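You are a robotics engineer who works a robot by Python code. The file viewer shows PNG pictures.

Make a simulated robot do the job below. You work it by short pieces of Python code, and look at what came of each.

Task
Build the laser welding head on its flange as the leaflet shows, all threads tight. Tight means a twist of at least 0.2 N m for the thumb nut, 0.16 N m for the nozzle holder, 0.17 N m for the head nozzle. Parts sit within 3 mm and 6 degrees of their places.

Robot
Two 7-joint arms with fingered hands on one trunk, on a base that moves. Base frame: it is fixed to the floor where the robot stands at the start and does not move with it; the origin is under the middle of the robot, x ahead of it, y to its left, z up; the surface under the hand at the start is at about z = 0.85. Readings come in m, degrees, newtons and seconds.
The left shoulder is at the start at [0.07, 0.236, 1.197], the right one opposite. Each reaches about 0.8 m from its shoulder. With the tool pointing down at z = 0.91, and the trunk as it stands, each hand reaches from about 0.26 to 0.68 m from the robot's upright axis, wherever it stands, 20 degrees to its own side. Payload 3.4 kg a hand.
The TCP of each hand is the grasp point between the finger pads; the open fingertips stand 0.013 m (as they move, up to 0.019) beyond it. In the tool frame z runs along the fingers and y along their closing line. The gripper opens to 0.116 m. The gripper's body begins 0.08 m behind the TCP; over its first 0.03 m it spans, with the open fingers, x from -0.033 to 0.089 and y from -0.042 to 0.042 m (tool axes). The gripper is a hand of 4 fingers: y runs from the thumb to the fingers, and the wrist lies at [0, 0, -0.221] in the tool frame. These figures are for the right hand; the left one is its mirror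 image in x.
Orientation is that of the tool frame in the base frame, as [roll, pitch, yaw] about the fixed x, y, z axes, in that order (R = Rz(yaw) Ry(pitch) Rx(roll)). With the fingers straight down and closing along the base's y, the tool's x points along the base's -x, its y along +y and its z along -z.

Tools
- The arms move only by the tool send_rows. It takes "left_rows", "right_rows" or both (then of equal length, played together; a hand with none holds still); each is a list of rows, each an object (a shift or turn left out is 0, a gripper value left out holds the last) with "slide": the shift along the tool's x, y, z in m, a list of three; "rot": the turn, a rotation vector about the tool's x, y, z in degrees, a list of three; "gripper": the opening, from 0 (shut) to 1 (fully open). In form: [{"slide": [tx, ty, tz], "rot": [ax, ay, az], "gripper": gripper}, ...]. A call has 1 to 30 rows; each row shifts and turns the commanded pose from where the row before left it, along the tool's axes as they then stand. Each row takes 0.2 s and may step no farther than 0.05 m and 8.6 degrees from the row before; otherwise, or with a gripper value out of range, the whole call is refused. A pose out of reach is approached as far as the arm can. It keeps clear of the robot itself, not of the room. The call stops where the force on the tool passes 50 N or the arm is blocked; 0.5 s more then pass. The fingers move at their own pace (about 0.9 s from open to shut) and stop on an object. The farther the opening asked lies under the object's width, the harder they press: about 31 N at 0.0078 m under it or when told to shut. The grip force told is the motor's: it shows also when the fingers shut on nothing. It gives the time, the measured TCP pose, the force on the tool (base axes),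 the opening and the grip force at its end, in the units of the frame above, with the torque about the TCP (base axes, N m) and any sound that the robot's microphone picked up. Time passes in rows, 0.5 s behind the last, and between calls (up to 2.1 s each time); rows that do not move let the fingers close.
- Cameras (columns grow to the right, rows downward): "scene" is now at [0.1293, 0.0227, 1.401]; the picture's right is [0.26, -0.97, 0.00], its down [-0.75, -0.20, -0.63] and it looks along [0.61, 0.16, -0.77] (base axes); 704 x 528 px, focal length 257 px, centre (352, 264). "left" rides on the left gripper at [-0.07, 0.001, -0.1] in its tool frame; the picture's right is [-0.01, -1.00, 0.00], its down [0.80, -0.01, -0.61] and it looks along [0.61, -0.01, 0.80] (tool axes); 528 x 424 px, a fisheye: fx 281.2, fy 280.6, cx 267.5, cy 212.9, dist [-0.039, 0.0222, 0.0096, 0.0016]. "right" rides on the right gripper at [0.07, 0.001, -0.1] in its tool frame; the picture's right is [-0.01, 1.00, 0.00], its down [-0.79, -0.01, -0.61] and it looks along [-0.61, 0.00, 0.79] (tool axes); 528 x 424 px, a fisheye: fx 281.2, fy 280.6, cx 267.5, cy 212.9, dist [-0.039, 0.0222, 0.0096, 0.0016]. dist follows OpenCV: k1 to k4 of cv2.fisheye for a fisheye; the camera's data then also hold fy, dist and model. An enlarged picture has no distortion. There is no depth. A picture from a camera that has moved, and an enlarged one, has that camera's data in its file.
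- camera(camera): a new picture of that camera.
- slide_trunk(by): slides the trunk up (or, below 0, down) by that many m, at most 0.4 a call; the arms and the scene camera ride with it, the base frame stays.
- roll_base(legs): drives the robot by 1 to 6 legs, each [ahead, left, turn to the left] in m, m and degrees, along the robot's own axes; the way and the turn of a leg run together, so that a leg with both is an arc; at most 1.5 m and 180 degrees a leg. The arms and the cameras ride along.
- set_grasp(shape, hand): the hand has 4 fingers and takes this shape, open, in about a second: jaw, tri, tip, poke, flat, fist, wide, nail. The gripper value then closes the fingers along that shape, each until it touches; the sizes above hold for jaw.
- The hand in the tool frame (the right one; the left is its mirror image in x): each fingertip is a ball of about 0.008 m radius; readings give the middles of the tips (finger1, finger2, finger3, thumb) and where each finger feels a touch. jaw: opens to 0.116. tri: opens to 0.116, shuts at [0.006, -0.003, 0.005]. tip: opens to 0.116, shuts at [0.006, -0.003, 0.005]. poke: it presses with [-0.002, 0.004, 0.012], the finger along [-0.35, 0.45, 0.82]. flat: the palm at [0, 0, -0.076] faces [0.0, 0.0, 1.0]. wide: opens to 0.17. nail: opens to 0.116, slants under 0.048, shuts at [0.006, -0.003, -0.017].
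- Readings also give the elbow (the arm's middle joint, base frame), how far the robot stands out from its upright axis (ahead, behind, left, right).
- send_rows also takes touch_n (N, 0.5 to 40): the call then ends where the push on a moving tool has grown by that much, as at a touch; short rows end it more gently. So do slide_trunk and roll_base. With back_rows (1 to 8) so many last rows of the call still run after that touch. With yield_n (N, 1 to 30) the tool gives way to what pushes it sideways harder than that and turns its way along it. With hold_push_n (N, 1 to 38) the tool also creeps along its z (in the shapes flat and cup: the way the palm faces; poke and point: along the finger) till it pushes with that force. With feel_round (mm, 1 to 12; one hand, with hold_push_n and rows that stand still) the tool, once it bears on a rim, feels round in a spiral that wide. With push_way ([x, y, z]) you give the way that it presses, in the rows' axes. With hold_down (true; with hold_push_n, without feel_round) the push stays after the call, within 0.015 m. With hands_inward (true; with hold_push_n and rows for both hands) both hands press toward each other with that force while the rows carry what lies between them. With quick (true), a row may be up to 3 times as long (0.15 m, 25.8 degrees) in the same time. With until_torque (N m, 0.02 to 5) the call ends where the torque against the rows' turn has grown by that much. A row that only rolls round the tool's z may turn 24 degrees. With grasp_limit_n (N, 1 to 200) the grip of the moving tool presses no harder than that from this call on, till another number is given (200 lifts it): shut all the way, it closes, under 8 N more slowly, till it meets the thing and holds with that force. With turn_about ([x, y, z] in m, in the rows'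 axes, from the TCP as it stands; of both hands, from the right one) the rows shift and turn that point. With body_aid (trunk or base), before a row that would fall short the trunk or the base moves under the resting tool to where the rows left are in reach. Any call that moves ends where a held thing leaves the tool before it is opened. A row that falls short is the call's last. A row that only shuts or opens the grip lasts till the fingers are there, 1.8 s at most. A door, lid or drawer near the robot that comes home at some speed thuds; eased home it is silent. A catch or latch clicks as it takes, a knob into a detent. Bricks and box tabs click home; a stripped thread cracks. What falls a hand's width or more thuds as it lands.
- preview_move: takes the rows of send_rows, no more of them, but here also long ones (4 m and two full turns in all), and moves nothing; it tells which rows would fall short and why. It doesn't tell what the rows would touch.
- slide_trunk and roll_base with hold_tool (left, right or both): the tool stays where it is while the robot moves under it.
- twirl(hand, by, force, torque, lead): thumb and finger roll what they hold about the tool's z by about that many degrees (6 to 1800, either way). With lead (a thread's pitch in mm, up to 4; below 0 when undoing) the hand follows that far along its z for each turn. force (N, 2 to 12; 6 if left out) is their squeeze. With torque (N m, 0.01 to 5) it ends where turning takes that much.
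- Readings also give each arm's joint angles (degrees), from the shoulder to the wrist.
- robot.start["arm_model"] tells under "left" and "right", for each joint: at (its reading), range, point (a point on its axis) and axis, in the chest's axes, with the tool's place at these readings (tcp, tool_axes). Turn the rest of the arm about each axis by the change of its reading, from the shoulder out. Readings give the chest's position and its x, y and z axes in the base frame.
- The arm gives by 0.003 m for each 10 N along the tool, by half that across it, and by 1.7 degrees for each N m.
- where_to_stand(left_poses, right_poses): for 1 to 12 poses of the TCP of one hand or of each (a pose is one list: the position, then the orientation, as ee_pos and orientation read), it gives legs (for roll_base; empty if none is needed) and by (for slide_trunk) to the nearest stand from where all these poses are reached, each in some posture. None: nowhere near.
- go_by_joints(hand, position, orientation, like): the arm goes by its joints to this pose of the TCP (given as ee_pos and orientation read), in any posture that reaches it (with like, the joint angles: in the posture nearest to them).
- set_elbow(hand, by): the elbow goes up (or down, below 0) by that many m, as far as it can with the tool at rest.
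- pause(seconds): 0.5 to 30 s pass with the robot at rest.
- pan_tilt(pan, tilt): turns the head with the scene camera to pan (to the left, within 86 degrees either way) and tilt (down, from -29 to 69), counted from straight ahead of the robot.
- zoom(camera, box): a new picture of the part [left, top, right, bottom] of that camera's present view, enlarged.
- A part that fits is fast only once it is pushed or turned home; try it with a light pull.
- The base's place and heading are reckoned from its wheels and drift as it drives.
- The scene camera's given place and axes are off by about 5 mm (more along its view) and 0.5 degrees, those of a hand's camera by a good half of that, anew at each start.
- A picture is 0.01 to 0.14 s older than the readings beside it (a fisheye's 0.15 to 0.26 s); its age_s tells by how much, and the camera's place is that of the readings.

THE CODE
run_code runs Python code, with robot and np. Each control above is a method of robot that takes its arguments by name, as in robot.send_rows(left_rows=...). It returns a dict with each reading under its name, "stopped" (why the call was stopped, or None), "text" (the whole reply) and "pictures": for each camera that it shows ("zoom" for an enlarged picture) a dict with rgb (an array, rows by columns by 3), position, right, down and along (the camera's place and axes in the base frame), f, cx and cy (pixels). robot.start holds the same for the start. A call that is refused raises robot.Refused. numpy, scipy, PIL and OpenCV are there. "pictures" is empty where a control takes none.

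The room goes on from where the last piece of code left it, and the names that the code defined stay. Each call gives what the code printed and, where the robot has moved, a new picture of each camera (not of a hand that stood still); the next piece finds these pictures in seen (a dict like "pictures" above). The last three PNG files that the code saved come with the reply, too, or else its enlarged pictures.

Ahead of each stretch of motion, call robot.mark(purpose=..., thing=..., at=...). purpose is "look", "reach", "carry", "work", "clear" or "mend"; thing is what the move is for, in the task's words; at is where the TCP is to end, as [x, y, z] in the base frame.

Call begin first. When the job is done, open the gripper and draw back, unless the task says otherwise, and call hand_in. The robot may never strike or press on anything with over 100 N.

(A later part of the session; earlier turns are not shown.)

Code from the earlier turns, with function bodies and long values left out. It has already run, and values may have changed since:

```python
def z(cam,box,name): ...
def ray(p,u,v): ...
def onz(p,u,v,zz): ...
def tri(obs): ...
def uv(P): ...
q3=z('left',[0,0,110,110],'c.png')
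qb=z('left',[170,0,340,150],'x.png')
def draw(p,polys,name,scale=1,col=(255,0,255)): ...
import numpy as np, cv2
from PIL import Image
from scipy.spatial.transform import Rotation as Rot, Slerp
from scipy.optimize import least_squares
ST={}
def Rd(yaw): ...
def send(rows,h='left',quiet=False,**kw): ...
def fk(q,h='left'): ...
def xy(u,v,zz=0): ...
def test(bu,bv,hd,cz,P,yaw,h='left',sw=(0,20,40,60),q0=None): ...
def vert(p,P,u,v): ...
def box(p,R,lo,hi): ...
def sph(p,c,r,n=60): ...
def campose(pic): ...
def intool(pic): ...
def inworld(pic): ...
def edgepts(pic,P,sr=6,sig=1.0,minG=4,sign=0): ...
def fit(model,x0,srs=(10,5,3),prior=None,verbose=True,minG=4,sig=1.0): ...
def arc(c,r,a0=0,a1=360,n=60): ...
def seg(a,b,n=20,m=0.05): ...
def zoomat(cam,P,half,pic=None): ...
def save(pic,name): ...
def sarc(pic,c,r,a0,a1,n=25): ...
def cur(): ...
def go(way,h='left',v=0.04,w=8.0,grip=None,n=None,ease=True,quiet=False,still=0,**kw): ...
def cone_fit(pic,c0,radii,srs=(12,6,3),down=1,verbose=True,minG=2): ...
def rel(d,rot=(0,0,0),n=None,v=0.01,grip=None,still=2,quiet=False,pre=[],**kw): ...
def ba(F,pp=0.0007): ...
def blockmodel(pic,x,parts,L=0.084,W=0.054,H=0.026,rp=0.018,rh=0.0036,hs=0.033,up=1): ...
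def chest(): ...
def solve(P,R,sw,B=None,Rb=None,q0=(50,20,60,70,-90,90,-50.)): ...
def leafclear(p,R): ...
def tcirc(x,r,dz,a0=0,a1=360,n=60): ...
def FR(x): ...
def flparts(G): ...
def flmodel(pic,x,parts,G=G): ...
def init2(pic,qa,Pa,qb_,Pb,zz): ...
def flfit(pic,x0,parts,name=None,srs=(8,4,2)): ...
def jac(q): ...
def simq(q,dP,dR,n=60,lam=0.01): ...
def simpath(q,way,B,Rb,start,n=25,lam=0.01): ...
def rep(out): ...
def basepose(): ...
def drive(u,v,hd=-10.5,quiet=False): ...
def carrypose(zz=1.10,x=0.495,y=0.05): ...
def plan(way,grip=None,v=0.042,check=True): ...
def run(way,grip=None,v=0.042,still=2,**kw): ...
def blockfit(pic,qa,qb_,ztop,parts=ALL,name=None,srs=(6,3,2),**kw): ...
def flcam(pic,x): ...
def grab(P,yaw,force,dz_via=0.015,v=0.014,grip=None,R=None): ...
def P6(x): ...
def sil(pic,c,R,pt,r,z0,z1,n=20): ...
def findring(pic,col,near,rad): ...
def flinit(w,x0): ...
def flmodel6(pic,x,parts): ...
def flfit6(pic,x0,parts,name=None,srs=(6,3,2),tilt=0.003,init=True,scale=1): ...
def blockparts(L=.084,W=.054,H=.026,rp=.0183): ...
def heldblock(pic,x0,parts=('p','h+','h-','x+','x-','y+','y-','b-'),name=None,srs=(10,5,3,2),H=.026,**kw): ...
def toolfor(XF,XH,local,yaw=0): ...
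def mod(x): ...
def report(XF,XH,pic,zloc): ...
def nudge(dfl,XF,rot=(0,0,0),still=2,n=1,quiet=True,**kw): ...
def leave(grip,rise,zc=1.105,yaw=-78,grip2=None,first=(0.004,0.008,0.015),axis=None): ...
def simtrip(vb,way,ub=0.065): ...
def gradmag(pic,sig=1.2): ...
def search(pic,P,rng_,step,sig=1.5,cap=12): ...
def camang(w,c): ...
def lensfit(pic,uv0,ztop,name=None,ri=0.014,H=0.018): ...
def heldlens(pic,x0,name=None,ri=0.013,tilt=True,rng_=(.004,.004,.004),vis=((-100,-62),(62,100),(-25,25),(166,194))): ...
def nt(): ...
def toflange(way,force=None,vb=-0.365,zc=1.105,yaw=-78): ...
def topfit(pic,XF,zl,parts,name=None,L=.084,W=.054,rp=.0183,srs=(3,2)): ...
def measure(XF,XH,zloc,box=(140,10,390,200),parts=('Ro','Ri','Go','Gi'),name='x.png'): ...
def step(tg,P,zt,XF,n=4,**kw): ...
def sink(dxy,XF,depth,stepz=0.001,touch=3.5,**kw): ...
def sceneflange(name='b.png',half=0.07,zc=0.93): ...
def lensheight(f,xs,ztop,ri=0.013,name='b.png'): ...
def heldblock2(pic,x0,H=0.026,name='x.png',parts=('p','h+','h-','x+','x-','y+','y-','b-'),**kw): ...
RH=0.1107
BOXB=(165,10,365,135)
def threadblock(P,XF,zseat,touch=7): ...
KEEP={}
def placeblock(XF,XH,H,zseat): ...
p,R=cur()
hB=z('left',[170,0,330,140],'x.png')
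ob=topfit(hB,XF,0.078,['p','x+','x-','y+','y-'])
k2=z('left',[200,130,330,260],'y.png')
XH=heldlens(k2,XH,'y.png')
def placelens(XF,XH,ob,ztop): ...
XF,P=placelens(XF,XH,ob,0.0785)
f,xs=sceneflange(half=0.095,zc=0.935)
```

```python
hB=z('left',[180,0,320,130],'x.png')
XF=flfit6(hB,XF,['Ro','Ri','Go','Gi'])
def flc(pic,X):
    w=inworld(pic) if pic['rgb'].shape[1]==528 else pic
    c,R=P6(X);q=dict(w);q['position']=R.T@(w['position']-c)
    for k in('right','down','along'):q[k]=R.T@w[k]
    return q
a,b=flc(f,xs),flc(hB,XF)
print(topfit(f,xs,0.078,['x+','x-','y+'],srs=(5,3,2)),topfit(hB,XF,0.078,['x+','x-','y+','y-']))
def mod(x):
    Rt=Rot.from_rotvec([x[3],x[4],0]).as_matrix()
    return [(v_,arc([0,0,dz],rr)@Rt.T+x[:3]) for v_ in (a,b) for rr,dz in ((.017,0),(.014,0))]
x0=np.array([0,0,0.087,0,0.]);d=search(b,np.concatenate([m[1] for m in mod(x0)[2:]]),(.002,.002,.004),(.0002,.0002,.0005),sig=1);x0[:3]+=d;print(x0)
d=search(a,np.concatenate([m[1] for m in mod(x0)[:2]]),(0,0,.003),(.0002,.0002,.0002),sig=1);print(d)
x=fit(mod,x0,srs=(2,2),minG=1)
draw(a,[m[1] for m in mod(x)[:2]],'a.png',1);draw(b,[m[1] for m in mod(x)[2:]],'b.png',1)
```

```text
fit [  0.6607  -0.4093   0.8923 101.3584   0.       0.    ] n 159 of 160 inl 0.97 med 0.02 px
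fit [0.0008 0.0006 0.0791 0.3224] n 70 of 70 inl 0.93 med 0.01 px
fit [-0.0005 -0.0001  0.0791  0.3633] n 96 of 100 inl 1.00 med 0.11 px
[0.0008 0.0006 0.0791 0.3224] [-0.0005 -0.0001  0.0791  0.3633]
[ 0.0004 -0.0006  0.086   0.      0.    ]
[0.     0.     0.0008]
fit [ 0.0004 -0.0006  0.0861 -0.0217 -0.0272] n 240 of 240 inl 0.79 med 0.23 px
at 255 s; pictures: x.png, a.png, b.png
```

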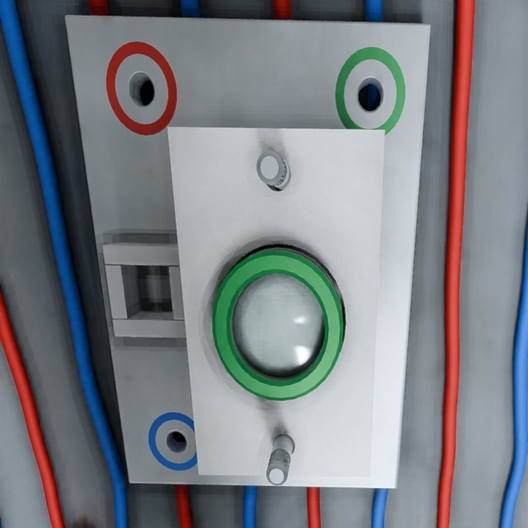

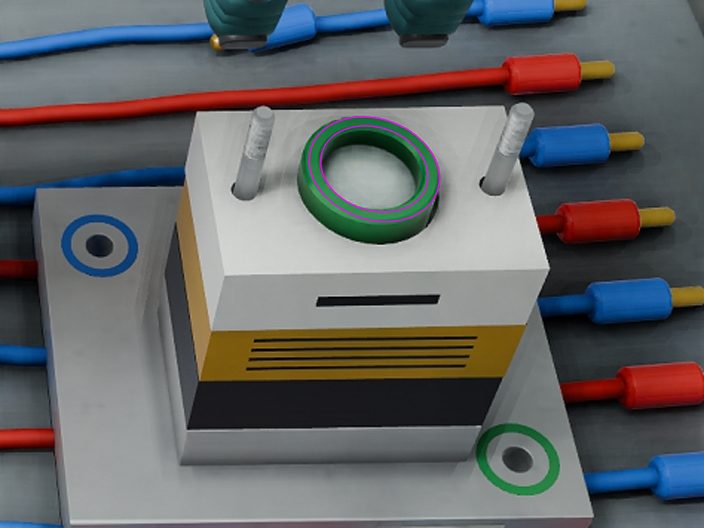

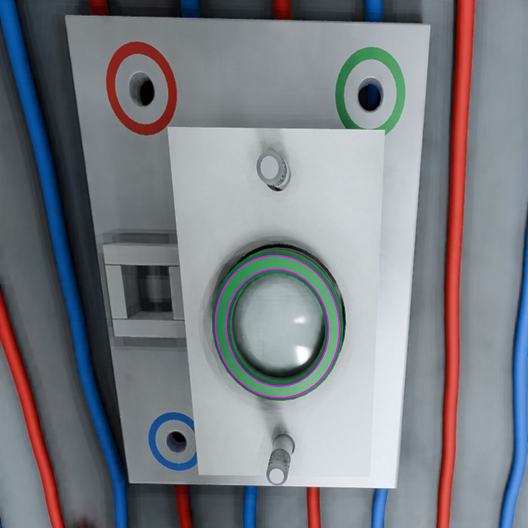

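```python
robot.mark(purpose='reach',thing='top plate (step 9)',at=[0.597,0.585,0.93])
r=drive(0.068,0.11)
r=run([(xy(0.54,0.22,1.11),Rd(-71)),(xy(0.62,0.37,1.07),Rd(-71)),([0.597,0.585,0.975],Rd(-71)),([0.597,0.585,0.93],Rd(-71))],grip=0.57)
k1=z('left',[165,45,365,245],'a.png')
```

```text
base [0.0731 0.0973] -10.5 stop None t 257.9 []
  q end [  76.   74.  -90.   65.  -88.   76. -160.] q2max 95 q1min 76 q4max 125 q5min -90 q6max 103 q7 -160..-91 elbow vmax 0.523 err 0.0000 leaf 0.034
   18 every row is in reach
t 262.8 stop None | p [0.5988 0.585  0.9313] yaw -71.10 z [-0.0006  0.0017 -1.    ] F [-0.5, 0.4, 0.5] T [0.02, -0.02, 0.0] gap 0.0651 gf 0.0
   q [73.9, 74.2, -87.2, 65.4, -88.8, 76.6, -159.7] elb [0.3033, 0.5628, 1.2258] base [0.0454, 0.1129, -10.5] chest z 1.2494
   > left_mean force: [0.26, 0.04, -0.25]
   > right_mean force: [0.13, 0.03, -0.15]
   > left joints allow a turn about the tool's z of: [10.0, -330.0]
   cam-pose [0.598  0.5863 0.9314] yaw -71.17 z [-0.0002  0.0006 -1.    ]
at 263 s; pictures: scene, right, left, a.png
```

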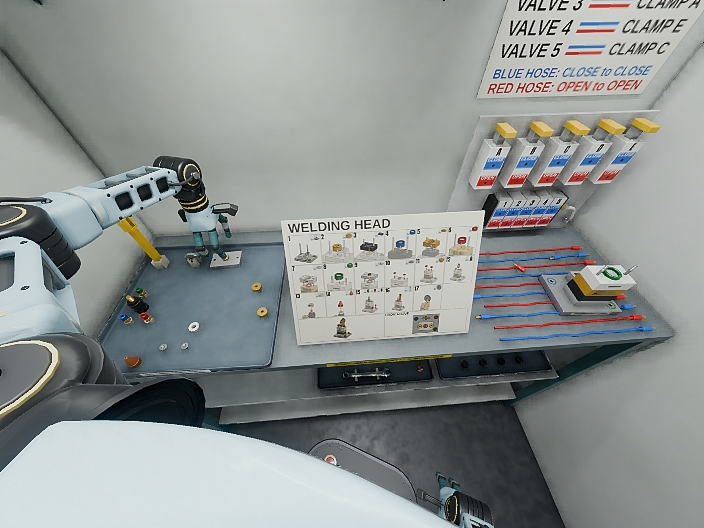

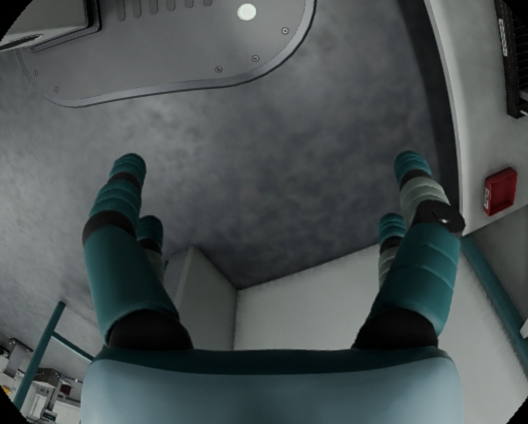

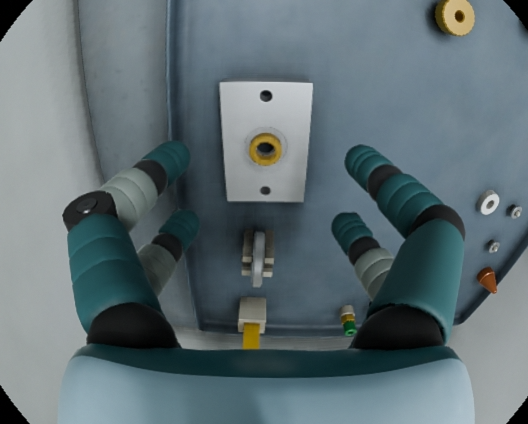

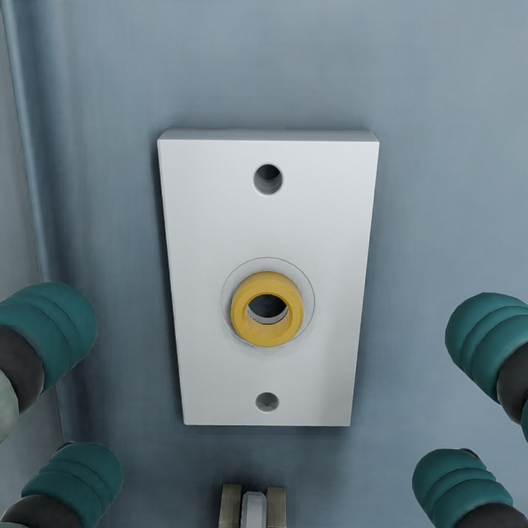

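```python
w=inworld(k1);a,b=onz(w,268,179,.870),onz(w,267.5,402,.870)
mod=lambda x:blockmodel(w,x,['h+','h-','x+','x-','y+','y-'],L=x[4],W=x[5],rh=x[6])
XB=fit(mod,[*(a+b)/2,np.degrees(np.arctan2(*(a-b)[1::-1])),.084,.054,.0036],srs=(5,3,2),minG=1.5)
c,R=FR(XB);print(vert(w,c+R@[.042,.027,0],164,130),vert(w,c+R@[.042,-.027,0],373,132))
print('boss',vert(w,c,267,312),[np.linalg.norm((onz(w,*q,c[2]+0.007)-c)[:2]) for q in ((231,312),(303,312),(248,312),(288,312))])
KEEP['wheel3']=z('left',[215,215,305,305],'b.png')
P=XB[:3]-[0,0,0.002]
robot.mark(purpose='reach',thing='top plate (step 9)',at=P.tolist())
r=grab(P,XB[3],22)
kb=z('left',[150,70,380,300],'x.png')
PP=('h+','h-','x+','x-','y+','y-','b-')
XH=heldblock2(kb,[0,0.001,-0.002,0,0,0],H=0.014,parts=PP)
```

```text
fit [  0.5993   0.5879   0.8712 -71.1236   0.0839   0.0537   0.0036] n 148 of 148 inl 1.00 med 0.02 px
(array([0.6383, 0.557 , 0.859 ]), np.float64(0.00018827621445412278)) (array([0.5875, 0.5396, 0.8588]), np.float64(0.0002531544646788105))
boss (array([0.5994, 0.5879, 0.8764]), np.float64(0.0001110332144350697)) [np.float64(0.009942456352195369), np.float64(0.009759972542708942), np.float64(0.005334870031865414), np.float64(0.005696603091651636)]
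t 266.1 stop None | p [0.6003 0.5874 0.8696] yaw -71.10 z [-0.0006  0.0017 -1.    ] F [0.1, -0.1, -0.4] T [0.01, 0.01, 0.0] gap 0.0482 gf 21.5
   q [66.7, 68.4, -88.4, 57.1, -86.3, 68.5, -162.9] elb [0.3174, 0.5484, 1.2001] base [0.0454, 0.1129, -10.5] chest z 1.2494
   > left_mean force: [-0.22, 0.12, -0.25]
   > left_touch: [[-0.0187, 0.0271, 0.0043], [0.0195, 0.0269, 0.0039], [0.02, -0.0267, 0.0047], [-0.0176, -0.027, 0.0033]]
   > right_mean force: [0.01, 0.01, 0.21]
   > left joints allow a turn about the tool's z of: [10.0, -330.0]
   tips [[-0.0195, 0.0323, 0.0039], [0.0189, 0.0327, 0.0054], [0.0192, -0.0315, 0.0047], [-0.0184, -0.0307, 0.004]]
fit [ 0.0018  0.0008 -0.0016 -0.1612  0.0031  0.0078  0.0139] n 175 of 168 inl 0.86 med 0.18 px
at 266 s; pictures: scene, left, b.png, x.png
```

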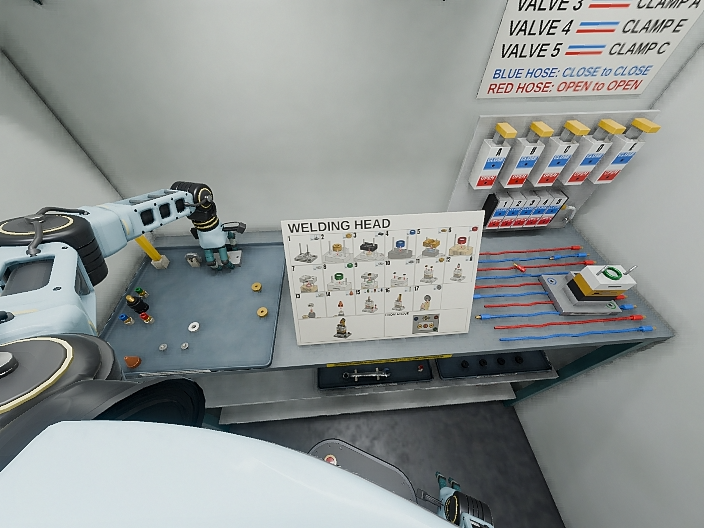

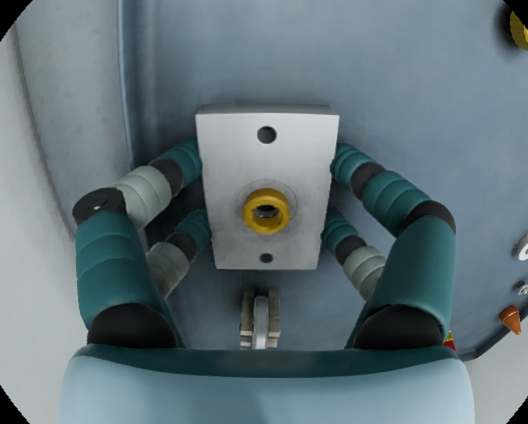

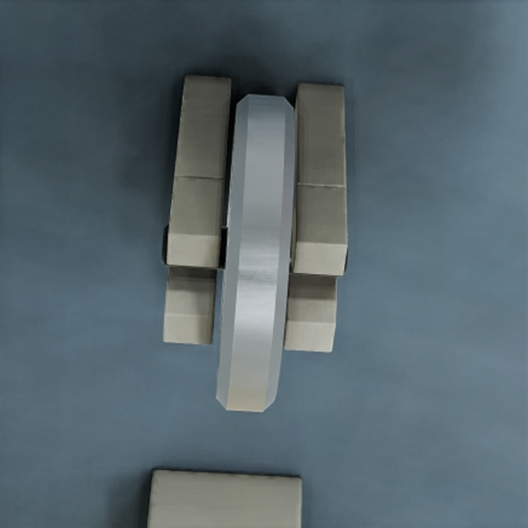

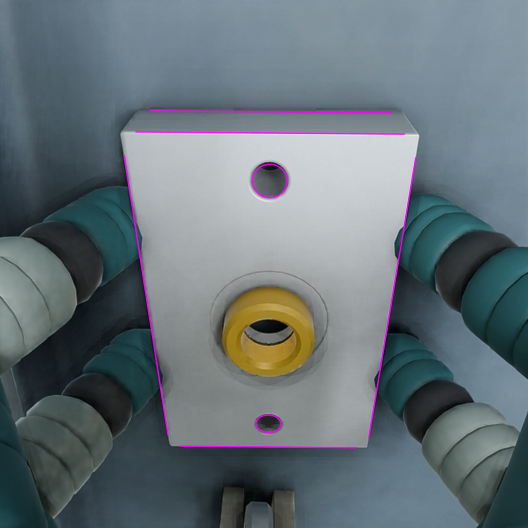

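```python
robot.mark(purpose='carry',thing='top plate (step 9)',at=[0.661,-0.411,1.02])
p,R=cur()
r=toflange([(p+[0,0,0.08],R),(xy(0.61,0.37,1.06),Rd(-71)),(xy(0.53,0.22,1.11),Rd(-73))],zc=1.11)
hB=z('left',[170,0,330,110],'x.png')
XF=flfit6(hB,XF,['Ro','Ri','Gi'],'x.png')
kb=z('left',[150,70,380,300],'y.png')
XH=heldblock2(kb,XH,H=0.014,name='y.png',parts=PP);print(np.degrees(XH[4:6]))
```

```text
q end [ 95.  21. -82.  85. -86. 100. -93.] q2max 97 q1min 67 q4max 127 q5min -91 q6max 103 q7 -163..-91 elbow vmax 0.529 err 0.0000 leaf 0.041
   20 every row is in reach
t 271.4 stop None | p [0.5367 0.0743 1.1119] yaw -77.70 z [ 0.0034  0.0007 -1.    ] F [1.2, -0.2, -2.6] T [0.0, 0.02, 0.03] gap 0.0476 gf 21.9
   q [92.8, 21.5, -79.3, 86.1, -88.5, 101.9, -92.4] elb [0.434, 0.3558, 1.2674] base [0.0454, 0.1129, -10.5] chest z 1.2522
   > left_touch: [[-0.0184, 0.0277, 0.0039], [0.0193, 0.0266, 0.0054], [0.0187, -0.0274, 0.0055], [-0.018, -0.0265, 0.0039]]
   > left joints allow a turn about the tool's z of: [70.0, -260.0]
   cam-pose [0.5356 0.0743 1.1105] yaw -77.73 z [ 0.002  -0.0013 -1.    ]
base [ 0.0666 -0.3498] -11.0 stop None t 274.6 []
t 274.6 stop None | p [ 0.6433 -0.3616  1.1102] yaw -78.30 z [ 0.0017  0.0004 -1.    ] F [-0.4, 0.7, -1.6] T [0.0, 0.01, 0.03] gap 0.0476 gf 21.9
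   q [92.8, 21.4, -79.3, 85.8, -88.5, 101.9, -92.5] elb [0.5377, -0.0816, 1.2709] base [0.1549, -0.3206, -11.0] chest z 1.2517
   > left_touch: [[-0.0189, 0.0282, 0.0033], [0.0196, 0.0272, 0.0054], [0.019, -0.0267, 0.0046], [-0.0178, -0.0263, 0.0036]]
fit [  0.6601  -0.4072   0.8884 101.1325   0.       0.    ] n 117 of 120 inl 0.99 med 0.03 px
fit [ 0.0024  0.0008 -0.0004 -0.0726  0.0047  0.0136  0.0177] n 174 of 168 inl 0.83 med 0.26 px
[0.2709 0.7777]
at 275 s; pictures: scene, right, left, x.png, y.png
```

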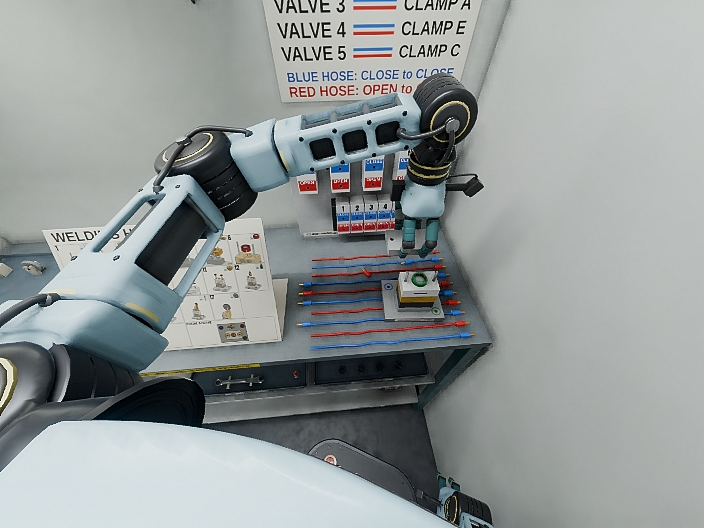

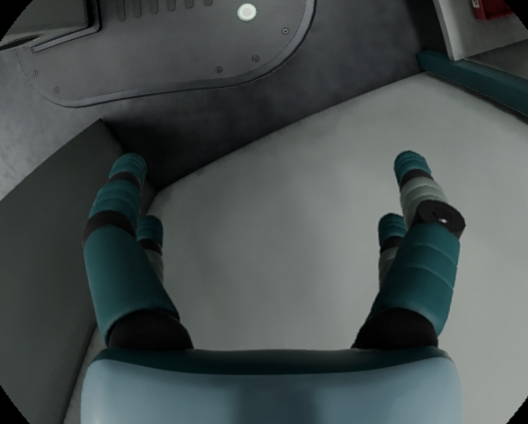

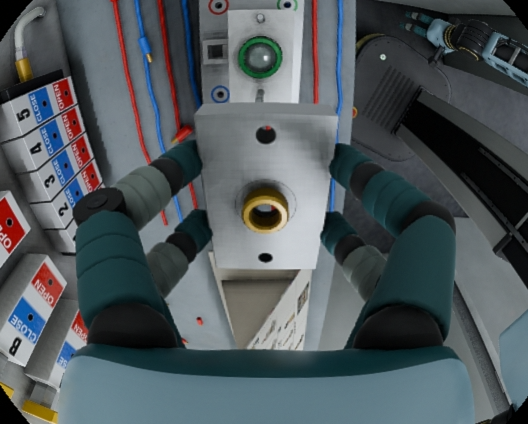

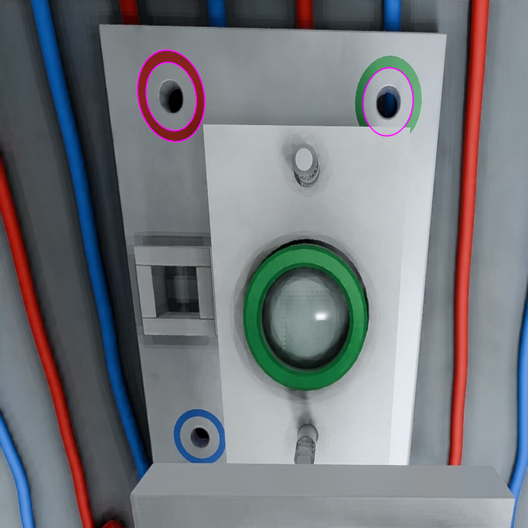

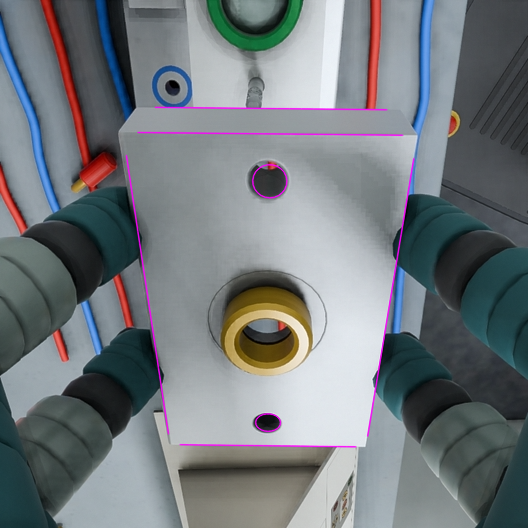

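```python
ka=z('left',[185,95,345,185],'a.png');kc=z('left',[205,170,330,280],'b.png')
ta,tc,tb=intool(ka),intool(kc),intool(kb)
def mod(x):
    c,R=P6(x);rs,rh,L,W=x[6:10]
    M=[(tc,arc([0,0,0],rs,20,340)),(ta,arc([-.033,0,0],rh,n=40)),(tc,arc([.033,0,0],rh,n=40)),
       (tb,seg([-.035,.027,.0004],[.035,.027,.0004],30)),(tb,seg([-.035,-.027,.0004],[.035,-.027,.0004],30)),(tc,seg([L,-.02,0],[L,.02,0])),(ta,seg([-.042,-.024,W],[-.042,.024,W]))]
    return [(p_,P@R.T+c) for p_,P in M]
x0=[*XH[:6],0.013,0.0037,0.0417,0.016]
print(onz(tc,(264),(264),XH[2]))
x=fit(mod,x0,srs=(6,3,2),minG=1,prior=[1,1,1,100,.02,.02,.0005,.0005,.0001,.002])
draw(ta,[m[1] for m in mod(x)],'a.png',1);draw(tc,[m[1] for m in mod(x)],'b.png',1)
```

```text
[ 0.014   0.0003 -0.0004]
fit [ 0.0018  0.0012 -0.0013 -0.1622  0.0084  0.0127  0.0133  0.0037  0.0417  0.016 ] n 246 of 240 inl 0.86 med 0.30 px
at 275 s; pictures: a.png, b.png
```

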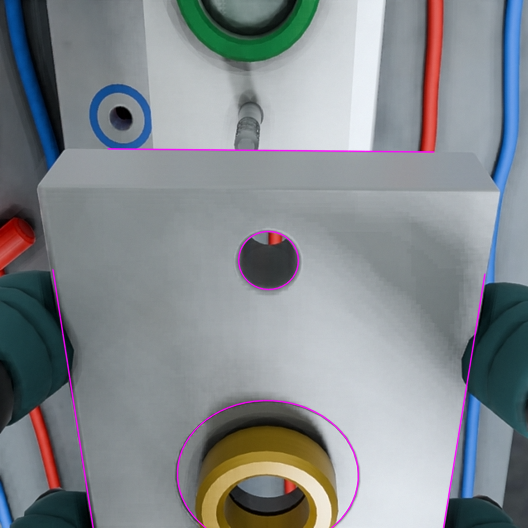

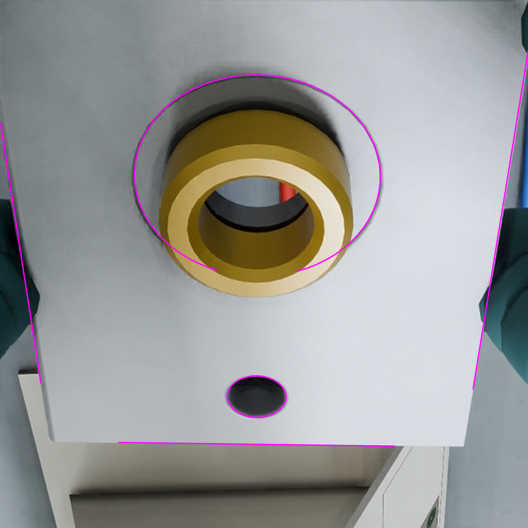

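```python
XH=x[:6]
def placeblock(XF,XH,H,zseat):
    r=go([toolfor(XF,XH,[0,0,RH+0.06+H]),toolfor(XF,XH,[0,0,RH+0.012+H])],v=0.012,still=2,quiet=True)
    XF,P,e,h=measure(XF,XH,H,BOXB)
    r=step([0.25*P[0],0.25*P[1]],P,RH+0.003,XF,n=5,rot=[0,0,-e[2]] if abs(e[2])>0.25 else [0,0,0])
    XF,P,e,h=measure(XF,XH,H,BOXB)
    if np.linalg.norm(P[:2])>0.002: print('too far off');return XF,P
    r=threadblock(P*[.7,.7,1],XF,zseat)
    XF,P,e,h=measure(XF,XH,H,(140,10,390,160))
    return XF,P
XF,P=placeblock(XF,XH,0.016,0.078)
```

```text
fit [  0.6591  -0.4059   0.8888 101.1934  -0.      -0.    ] n 166 of 160 inl 1.00 med 0.02 px
  part in flange frame (mm) [  0.41   2.24 121.74] rot [ 0.23  0.01 -0.2 ]
fit [  0.6603  -0.4071   0.8898 101.186   -0.      -0.    ] n 166 of 160 inl 1.00 med 0.02 px
  part in flange frame (mm) [ -0.64  -0.12 113.5 ] rot [ 0.02 -0.03 -0.2 ]
t 283.9 stop stopped in row 16 (left hand): the force on the tool changed by as much as was asked; the commanded pose now lies on the row's line, as far along as the tool got | p [ 0.6591 -0.4099  0.9819] yaw -79.10 z [ 0.0068 -0.0076 -0.9999] F [1.2, -0.4, 0.5] T [0.06, 0.05, 0.03] gap 0.0476 gf 22.2
   q [82.3, 11.9, -87.6, 73.5, -97.8, 88.0, -96.6] elb [0.5365, -0.126, 1.2194] base [0.1549, -0.3207, -11.0] chest z 1.2516
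   > left_touch: [[-0.0196, 0.0272, 0.0034], [0.0192, 0.0268, 0.0047], [0.0189, -0.0269, 0.0043], [-0.0175, -0.0273, 0.0038]]
   > left joints allow a turn about the tool's z of: [70.0, -270.0]
   > stopped in row 16 (left hand): the force on the tool changed by as much as was asked; the commanded pose now lies on the row's line, as far along as the tool got
fit [  0.6607  -0.4061   0.8902 101.2699  -0.      -0.    ] n 166 of 160 inl 1.00 med 0.01 px
  part in flange frame (mm) [-0.65  0.33 77.58] rot [ 0.23 -0.24 -0.17]
at 284 s; pictures: scene, left, x.png
```

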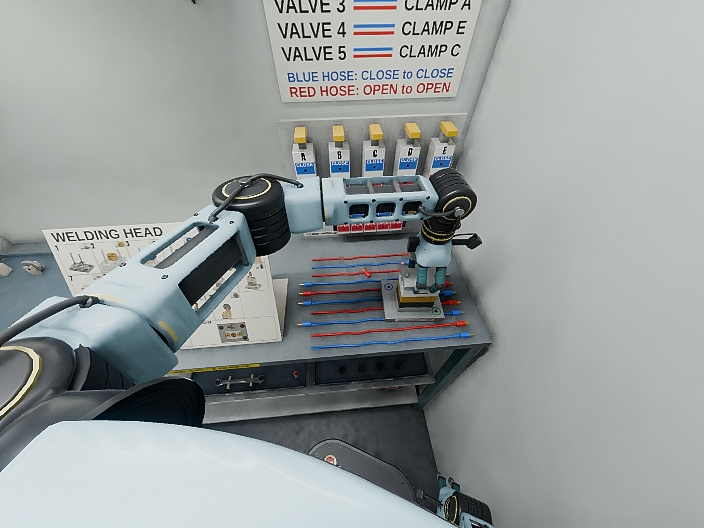

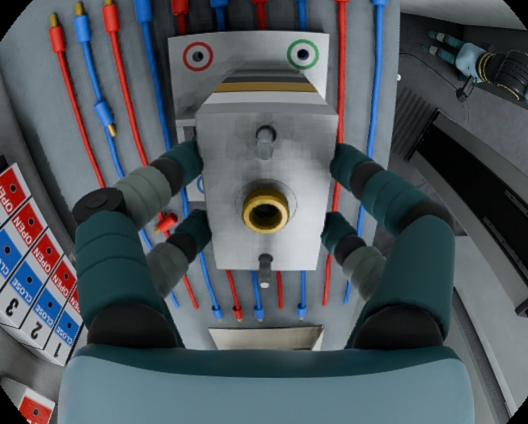

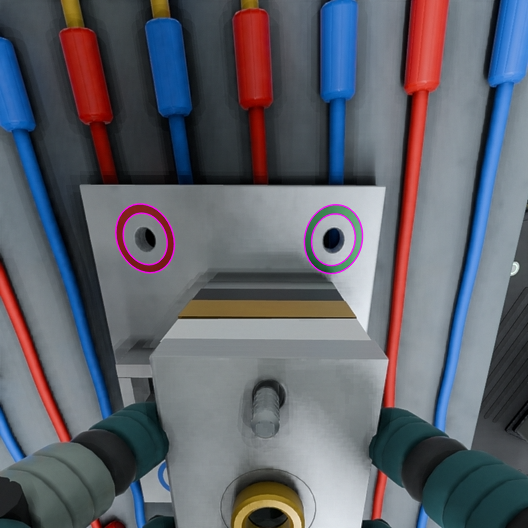

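```python
robot.mark(purpose='clear',thing='top plate (step 9)',at=[0.643,-0.362,1.11])
r=leave(0.53,0.055,grip2=0.2,zc=1.11)
f=zoomat('scene',[XF[0]+0.003,XF[1]+0.004,0.945],0.095);save(f,'b.png')
w=inworld(KEEP['small1']);w0=inworld(qb)
for nm,q,zz in (('washL',(249,262),.866),('washR',(375.5,284),.866),('ceramic',(429,197),.8625),('nozzle tip',(80,343),.89)):
    P=onz(w,*q,zz);print(nm,P,uv(P))
print([np.linalg.norm((onz(w,*q,.866)-onz(w,375.5,284,.866))) for q in ((355.5,284),(395.5,284))])
c=onz(w,375.5,284,.866);print(vert(w,c,376,293),vert(w,c,371,268))
draw(dict(w,rgb=w['rgb']),[],'x.png');Image.fromarray(w['rgb'][200:330,200:420]).resize((880,520),Image.BICUBIC).save('a.png')
```

```text
t 287.4 stop None | p [ 0.6462 -0.3646  1.1116] yaw -78.30 z [ 0.0038 -0.001  -1.    ] F [0.0, -0.8, -1.4] T [-0.01, 0.01, 0.0] gap 0.0237 gf 0.1
   q [93.1, 20.7, -79.6, 84.6, -88.5, 101.5, -93.0] elb [0.5391, -0.0839, 1.2723] base [0.1549, -0.3207, -11.0] chest z 1.2519
   > left joints allow a turn about the tool's z of: [70.0, -260.0]
washL [0.3244 0.5995 0.866 ] [0.4685 0.4951 0.866 ]
washR [0.337  0.5514 0.866 ] [0.4682 0.4454 0.866 ]
ceramic [0.3836 0.5578 0.8625] [0.5149 0.4395 0.8625]
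nozzle tip [0.2807 0.6438 0.89  ] [0.4377 0.5492 0.89  ]
[np.float64(0.0077347687104349135), np.float64(0.007732023006426372)]
(array([0.337 , 0.5514, 0.8702]), np.float64(3.319577141685373e-06)) (array([0.3362, 0.5526, 0.8581]), np.float64(0.0014197181020005655))
at 287 s; pictures: scene, left, b.png, x.png, a.png
```

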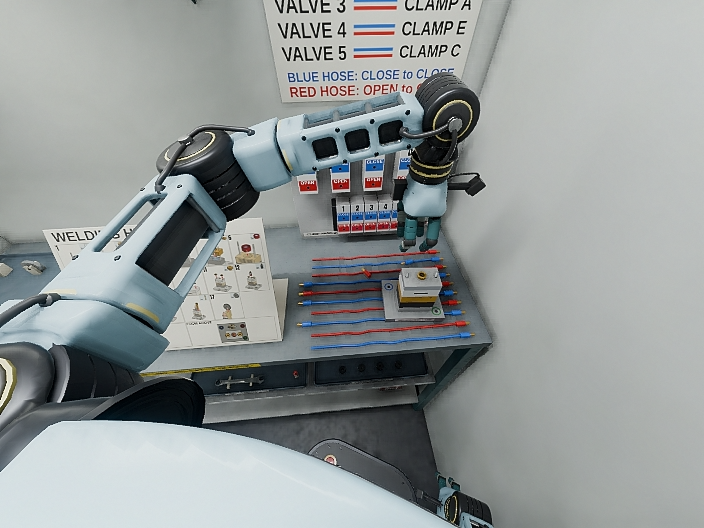

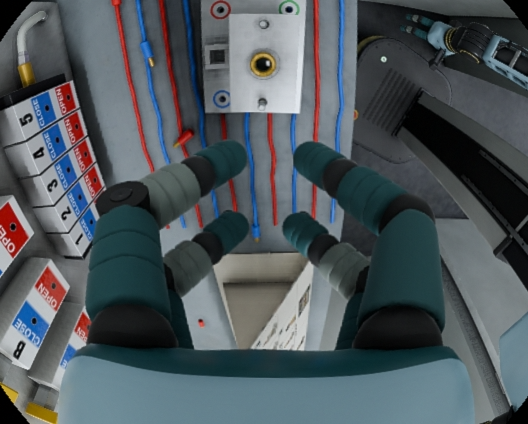

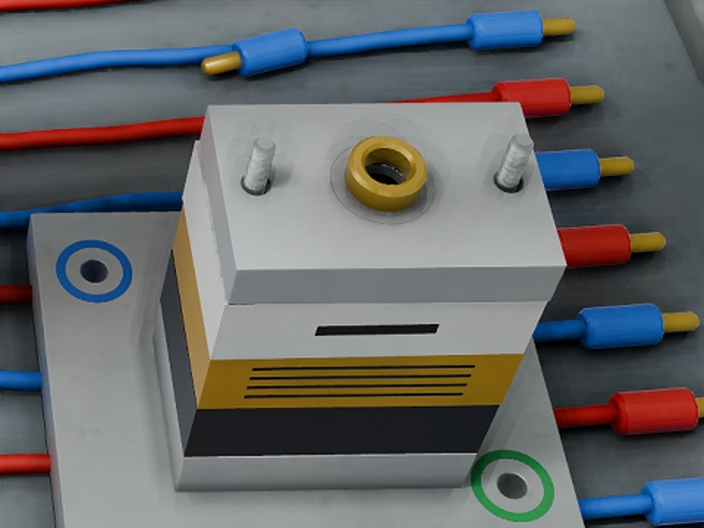

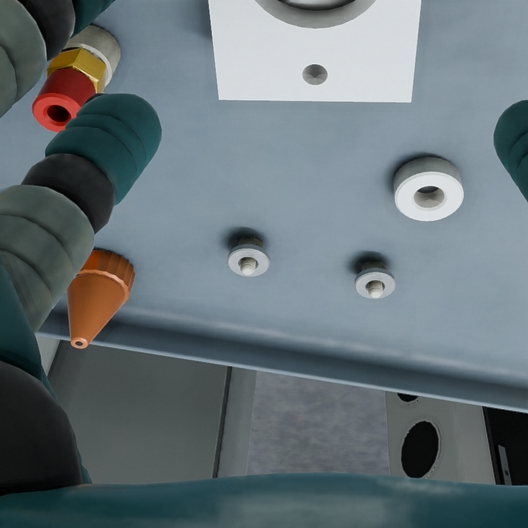

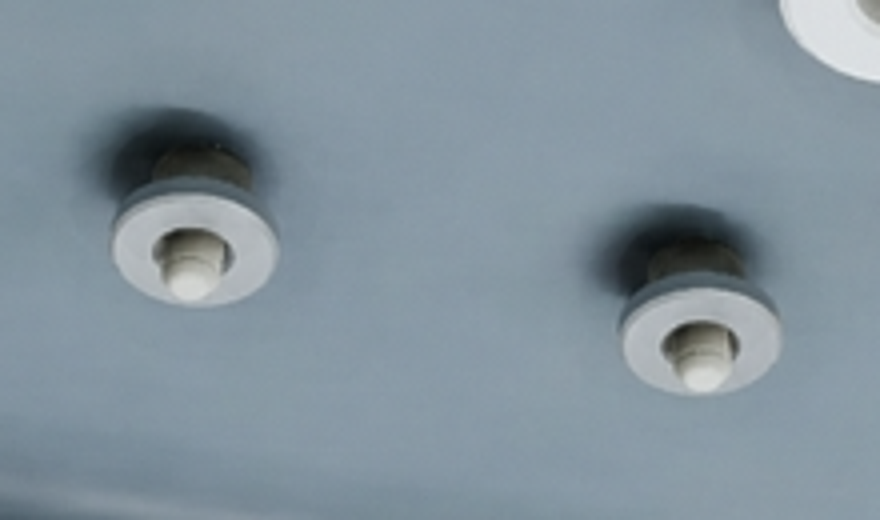

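```python
PIN=np.array([-0.019,0.0,0.0045])
def tcpfor(P,R,pin=PIN): return np.array(P,float)-R@pin
Rg=Rd(-30);PW=np.array([0.322,0.601,0.866])
T=tcpfor(PW,Rg)
robot.mark(purpose='reach',thing='first washer (step 10)',at=T.tolist())
r=drive(0.052,0.11)
r=run([(xy(0.51,0.26,1.07),Rd(-45)),(T+[0,0,0.085],Rg),(T+[0,0,0.035],Rg)],grip=0.21)
k1=z('left',[215,70,325,180],'a.png')
```

```text
base [0.0529 0.094 ] -11.4 stop None t 290.5 []
  q end [  80.  129. -109.  116.  -96.   63. -121.] q2max 133 q1min 79 q4max 133 q5min -96 q6max 102 q7 -123..-79 elbow vmax 0.549 err 0.0000 leaf 0.043
   18 every row is in reach
t 295.4 stop None | p [0.3052 0.6113 0.9075] yaw -29.90 z [-0.0039  0.0002 -1.    ] F [0.3, -0.1, 0.3] T [-0.01, -0.01, -0.01] gap 0.0228 gf 0.1
   q [78.4, 128.9, -108.1, 116.6, -95.9, 62.6, -120.7] elb [0.0392, 0.5774, 1.2723] base [0.0267, 0.1045, -11.4] chest z 1.2493
   > left_mean force: [0.06, 0.06, -0.44]
   > right_mean force: [-0.04, 0.06, 0.07]
   > left joints allow a turn about the tool's z of: [50.0, -300.0]
   cam-pose [0.3055 0.612  0.9067] yaw -29.91 z [-0.0008 -0.     -1.    ]
at 295 s; pictures: scene, right, left, a.png
```

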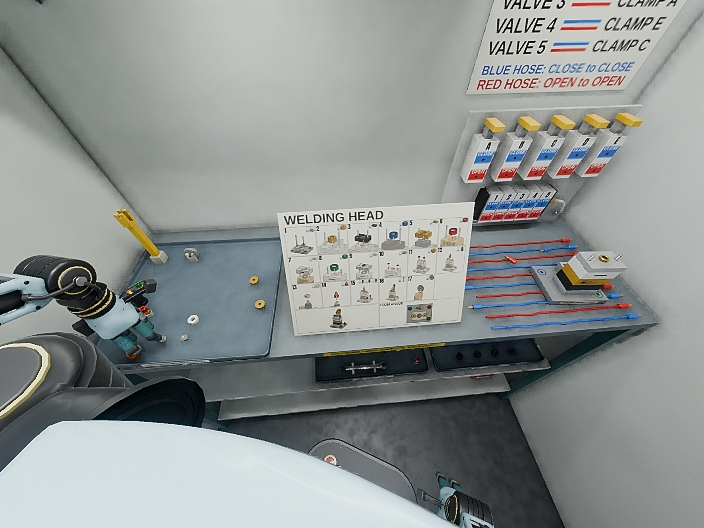

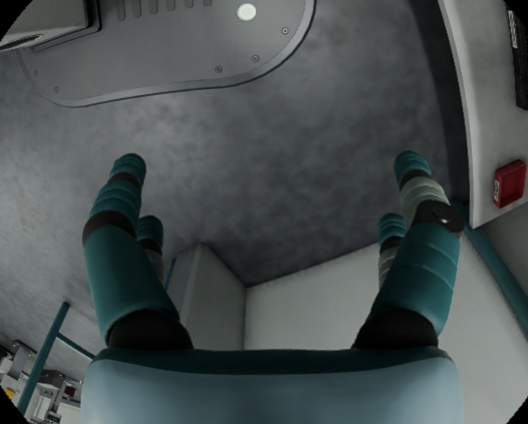

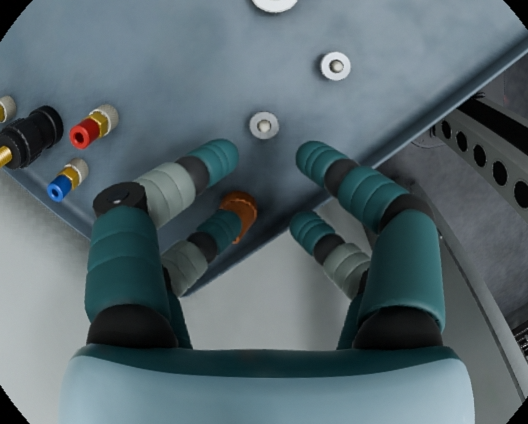

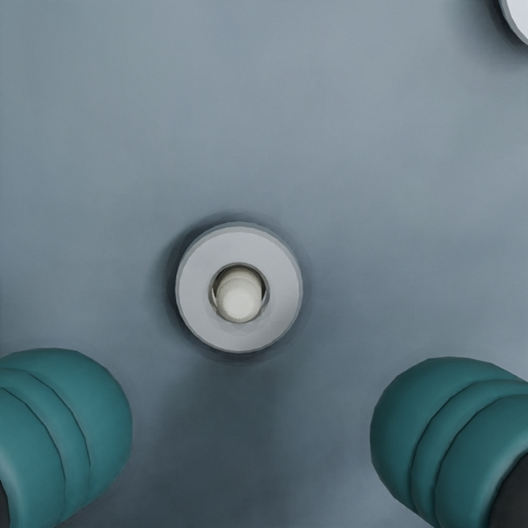

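```python
Xw0=blockfit(q3,(371,324),(444.5,422.5),0.881,srs=(4,3,2))
Xw1=np.array([0.4509,0.64,0.8821,28.7998])
a0=flcam(inworld(qb),Xw0);a1=flcam(inworld(KEEP['small1']),Xw1);aq3=flcam(inworld(q3),Xw0);ah=flcam(inworld(KEEP['hold1']),Xw1)
def circ2(views,c0,r0,srs=(3,2,2)):
    return fit(lambda x:[(v_,arc(x[:3],x[3])) for v_ in views],[*c0,r0],srs=srs,minG=1)
X,e=tri([(a0,74.5,380),(a1,375.5,284)]);print('washR over floor',X[2]+0.026,e)
x=circ2([a0,a1],X,0.0077);print('washer top over floor',x[2]+.026)
X,e=tri([(a0,37,266),(a1,429,197)]);print('ceramic over floor',X[2]+0.026,e)
x=circ2([a0,a1],X,0.0115);print('ceramic top over floor',x[2]+.026)
print('green fitting top',tri([(aq3,268,378),(ah,161,171)])[0][2]+.026,'holder stud',tri([(aq3,298,439),(ah,190,468)])[0][2]+.026)
kn=z('left',[190,170,290,270],'b.png');t=intool(kn)
t1=intool(k1);print(onz(t1,239,292,0.9067-0.866))
```

```text
fit [ 0.4617  0.6471  0.8813 28.4353] n 208 of 208 inl 0.98 med 0.02 px
washR over floor 0.009651900425464242 [0.0002, 0.0002]
fit [-0.1432 -0.0228 -0.0159  0.0078] n 120 of 120 inl 1.00 med 0.21 px
washer top over floor 0.010062322725212586
ceramic over floor 0.008815798778045107 [0.0002, 0.0002]
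fit [-0.0964 -0.0392 -0.0174  0.012 ] n 120 of 120 inl 1.00 med 0.03 px
ceramic top over floor 0.00862571523297613
green fitting top 0.03527845487287418 holder stud 0.059445518669102776
[-0.0202  0.0024  0.0407]
at 295 s; pictures: b.png
```

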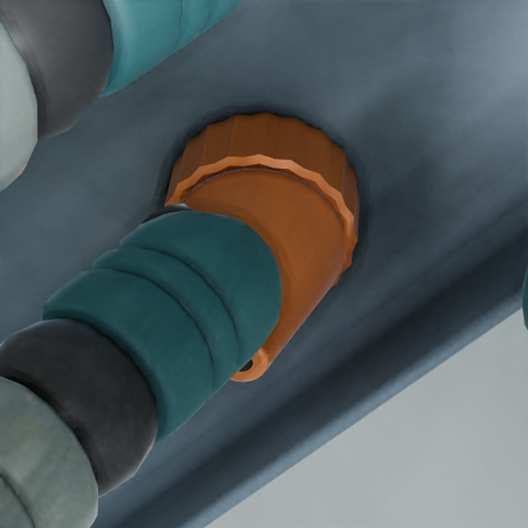

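```python
def discfit(pic,uv0,ztop,r,ri=None,frame='tool',name=None,arcs=None):
    t=intool(pic) if frame=='tool' else inworld(pic);c=onz(t,*uv0,ztop)
    def cv_(x):
        L=[arc(x[:3],r)] if arcs is None else [arc(x[:3],r,*a_,20) for a_ in arcs]
        return L+([arc(x[:3],x[3])] if ri else [])
    x=fit(lambda x:[(t,P) for P in cv_(x)],[*c,ri or 0.001],srs=(4,2,2),minG=1)
    if name: draw(t,cv_(x),name,1)
    return x
x=discfit(k1,(239,289),0.042,0.008,0.0036,name='a.png')
zf=x[2]+0.010;print('floor in tool',zf,'world',cur()[0][2]-zf)
ring=[onz(t,*q,zf-0.010) for q in ((167,205),(260,157),(358,215))];print(np.array(ring))
cn=least_squares(lambda c:[np.linalg.norm(p_[:2]-c[:2])-c[2] for p_ in ring],[0.04,0.02,0.012]).x;print('nozzle',cn)
o,d=ray(t,246,365);tt=((cn[:2]-o[:2])@d[:2])/(d[:2]@d[:2]);print('tip',o+tt*d)
tf=intool(robot.camera(camera='left')['pictures']['left']);print('rim',onz(tf,400,145,zf-0.008),onz(tf,240,258,zf-0.008))
```

```text
fit [-0.0195  0.0025  0.0429  0.0036] n 120 of 120 inl 0.90 med 0.36 px
floor in tool 0.052901715185893684 world 0.8538473215458598
[[0.0367 0.0311 0.0429]
 [0.0292 0.019  0.0429]
 [0.038  0.007  0.0429]]
nozzle [0.0422 0.0193 0.013 ]
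tip [0.0422 0.0192 0.0195]
rim [-0.0116 -0.0793  0.0449] [0.0844 0.0208 0.0449]
at 295 s; pictures: a.png
```

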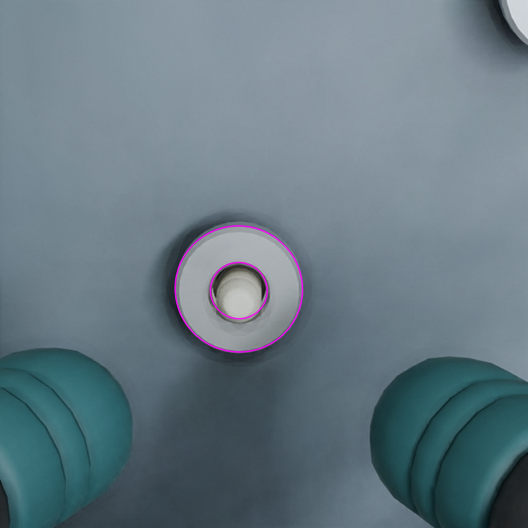

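```python
PIN=np.array([-0.019,0.001,0.0042])
pc,Rc=cur();PW=pc+Rc@(x[:3]+[0,0,0.001]);Rg=Rd(-45);T=tcpfor(PW,Rg);print(PW)
robot.mark(purpose='reach',thing='first washer (step 10)',at=T.tolist())
r=go([(T+[0,0,0.03],Rg),(T+[0,0,0.006],Rg)],v=0.008,grip=0.23,still=2)
k2=z('left',[222,105,312,195],'a.png');t2=intool(k2)
pc,Rc=cur();c0=Rc.T@(PW-pc)-[0,0,.001]
def washerfit(pic,c0,name='a.png',rng_=(.003,.003,.003),arcs=((0,360),)):
    t=intool(pic)
    def cv_(x): return [arc(np.array(x[:3])+[0,0,.0003],.008,*a_,40) for a_ in arcs]+[arc(x[:3],.0036)]
    d=search(t,np.concatenate(cv_(c0)),rng_,(.0002,.0002,.0005),sig=1.5)
    x=fit(lambda x:[(t,P) for P in cv_(x)],c0+d,srs=(3,2),minG=1)
    draw(t,cv_(x),name,1);return x
xw=washerfit(k2,c0);print(c0)
```

```text
[0.3236 0.6044 0.8628]
t 297.3 stop None | p [0.3101 0.6182 0.8731] yaw -45.10 z [ 0.0062  0.0012 -1.    ] F [0.9, 0.3, -0.4] T [0.04, 0.01, 0.04] gap 0.0266 gf 0.1
   q [78.4, 124.0, -114.0, 111.5, -96.8, 56.1, -135.8] elb [0.0571, 0.5827, 1.2661] base [0.0267, 0.1045, -11.4] chest z 1.2529
   > left_mean force: [-0.13, -0.18, 0.31]
   > right_mean force: [0.07, -0.13, 0.16]
   > left joints allow a turn about the tool's z of: [30.0, -310.0]
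   cam-pose [0.3091 0.6171 0.8724] yaw -45.17 z [ 0.0056 -0.0003 -1.    ]
fit [-0.018  -0.0009  0.0094] n 100 of 100 inl 0.74 med 0.44 px
[-0.0192  0.0013  0.0087]
at 297 s; pictures: scene, left, a.png
```

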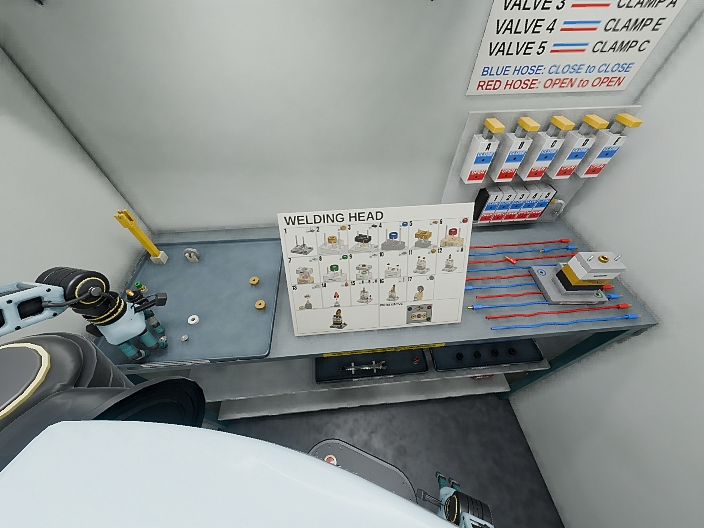

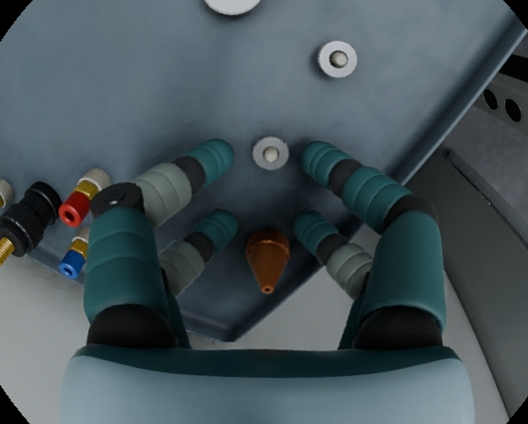

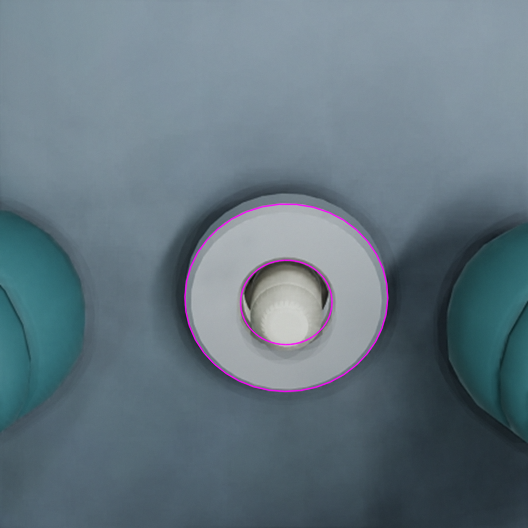

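```python
def touchdown(dxy,depth,touch=2.0,back=0.0006,stepz=0.001):
    n=int(np.ceil(depth/stepz))
    rows=[{'slide':[dxy[0],dxy[1],stepz]}]+[{'slide':[0,0,stepz]}]*n
    return send(rows+[{'slide':[0,0,-back]}],touch_n=touch,back_rows=1)
r=touchdown([0.8*(xw[0]-PIN[0]),0.8*(xw[1]-PIN[1])],0.008)
k2=z('left',[222,105,312,195],'a.png')
xw=washerfit(k2,np.array([-0.019,0.001,0.0035]))
```

```text
t 300.0 stop None | p [0.31   0.6169 0.868 ] yaw -45.10 z [ 0.0062  0.0012 -1.    ] F [0.5, -0.5, 1.3] T [-0.04, -0.02, 0.01] gap 0.0268 gf 0.0
   q [79.5, 123.7, -115.4, 111.2, -97.6, 55.8, -135.3] elb [0.0617, 0.5867, 1.2647] base [0.0267, 0.1045, -11.4] chest z 1.2524
   > left_touch: [-, -, -, [-0.0198, -0.0223, 0.0136]]
   > left joints allow a turn about the tool's z of: [30.0, -310.0]
   > a touch in row 9; it went on from row 10
fit [-0.0171  0.0001  0.004 ] n 100 of 100 inl 0.78 med 0.38 px
at 300 s; pictures: scene, left, a.png
```

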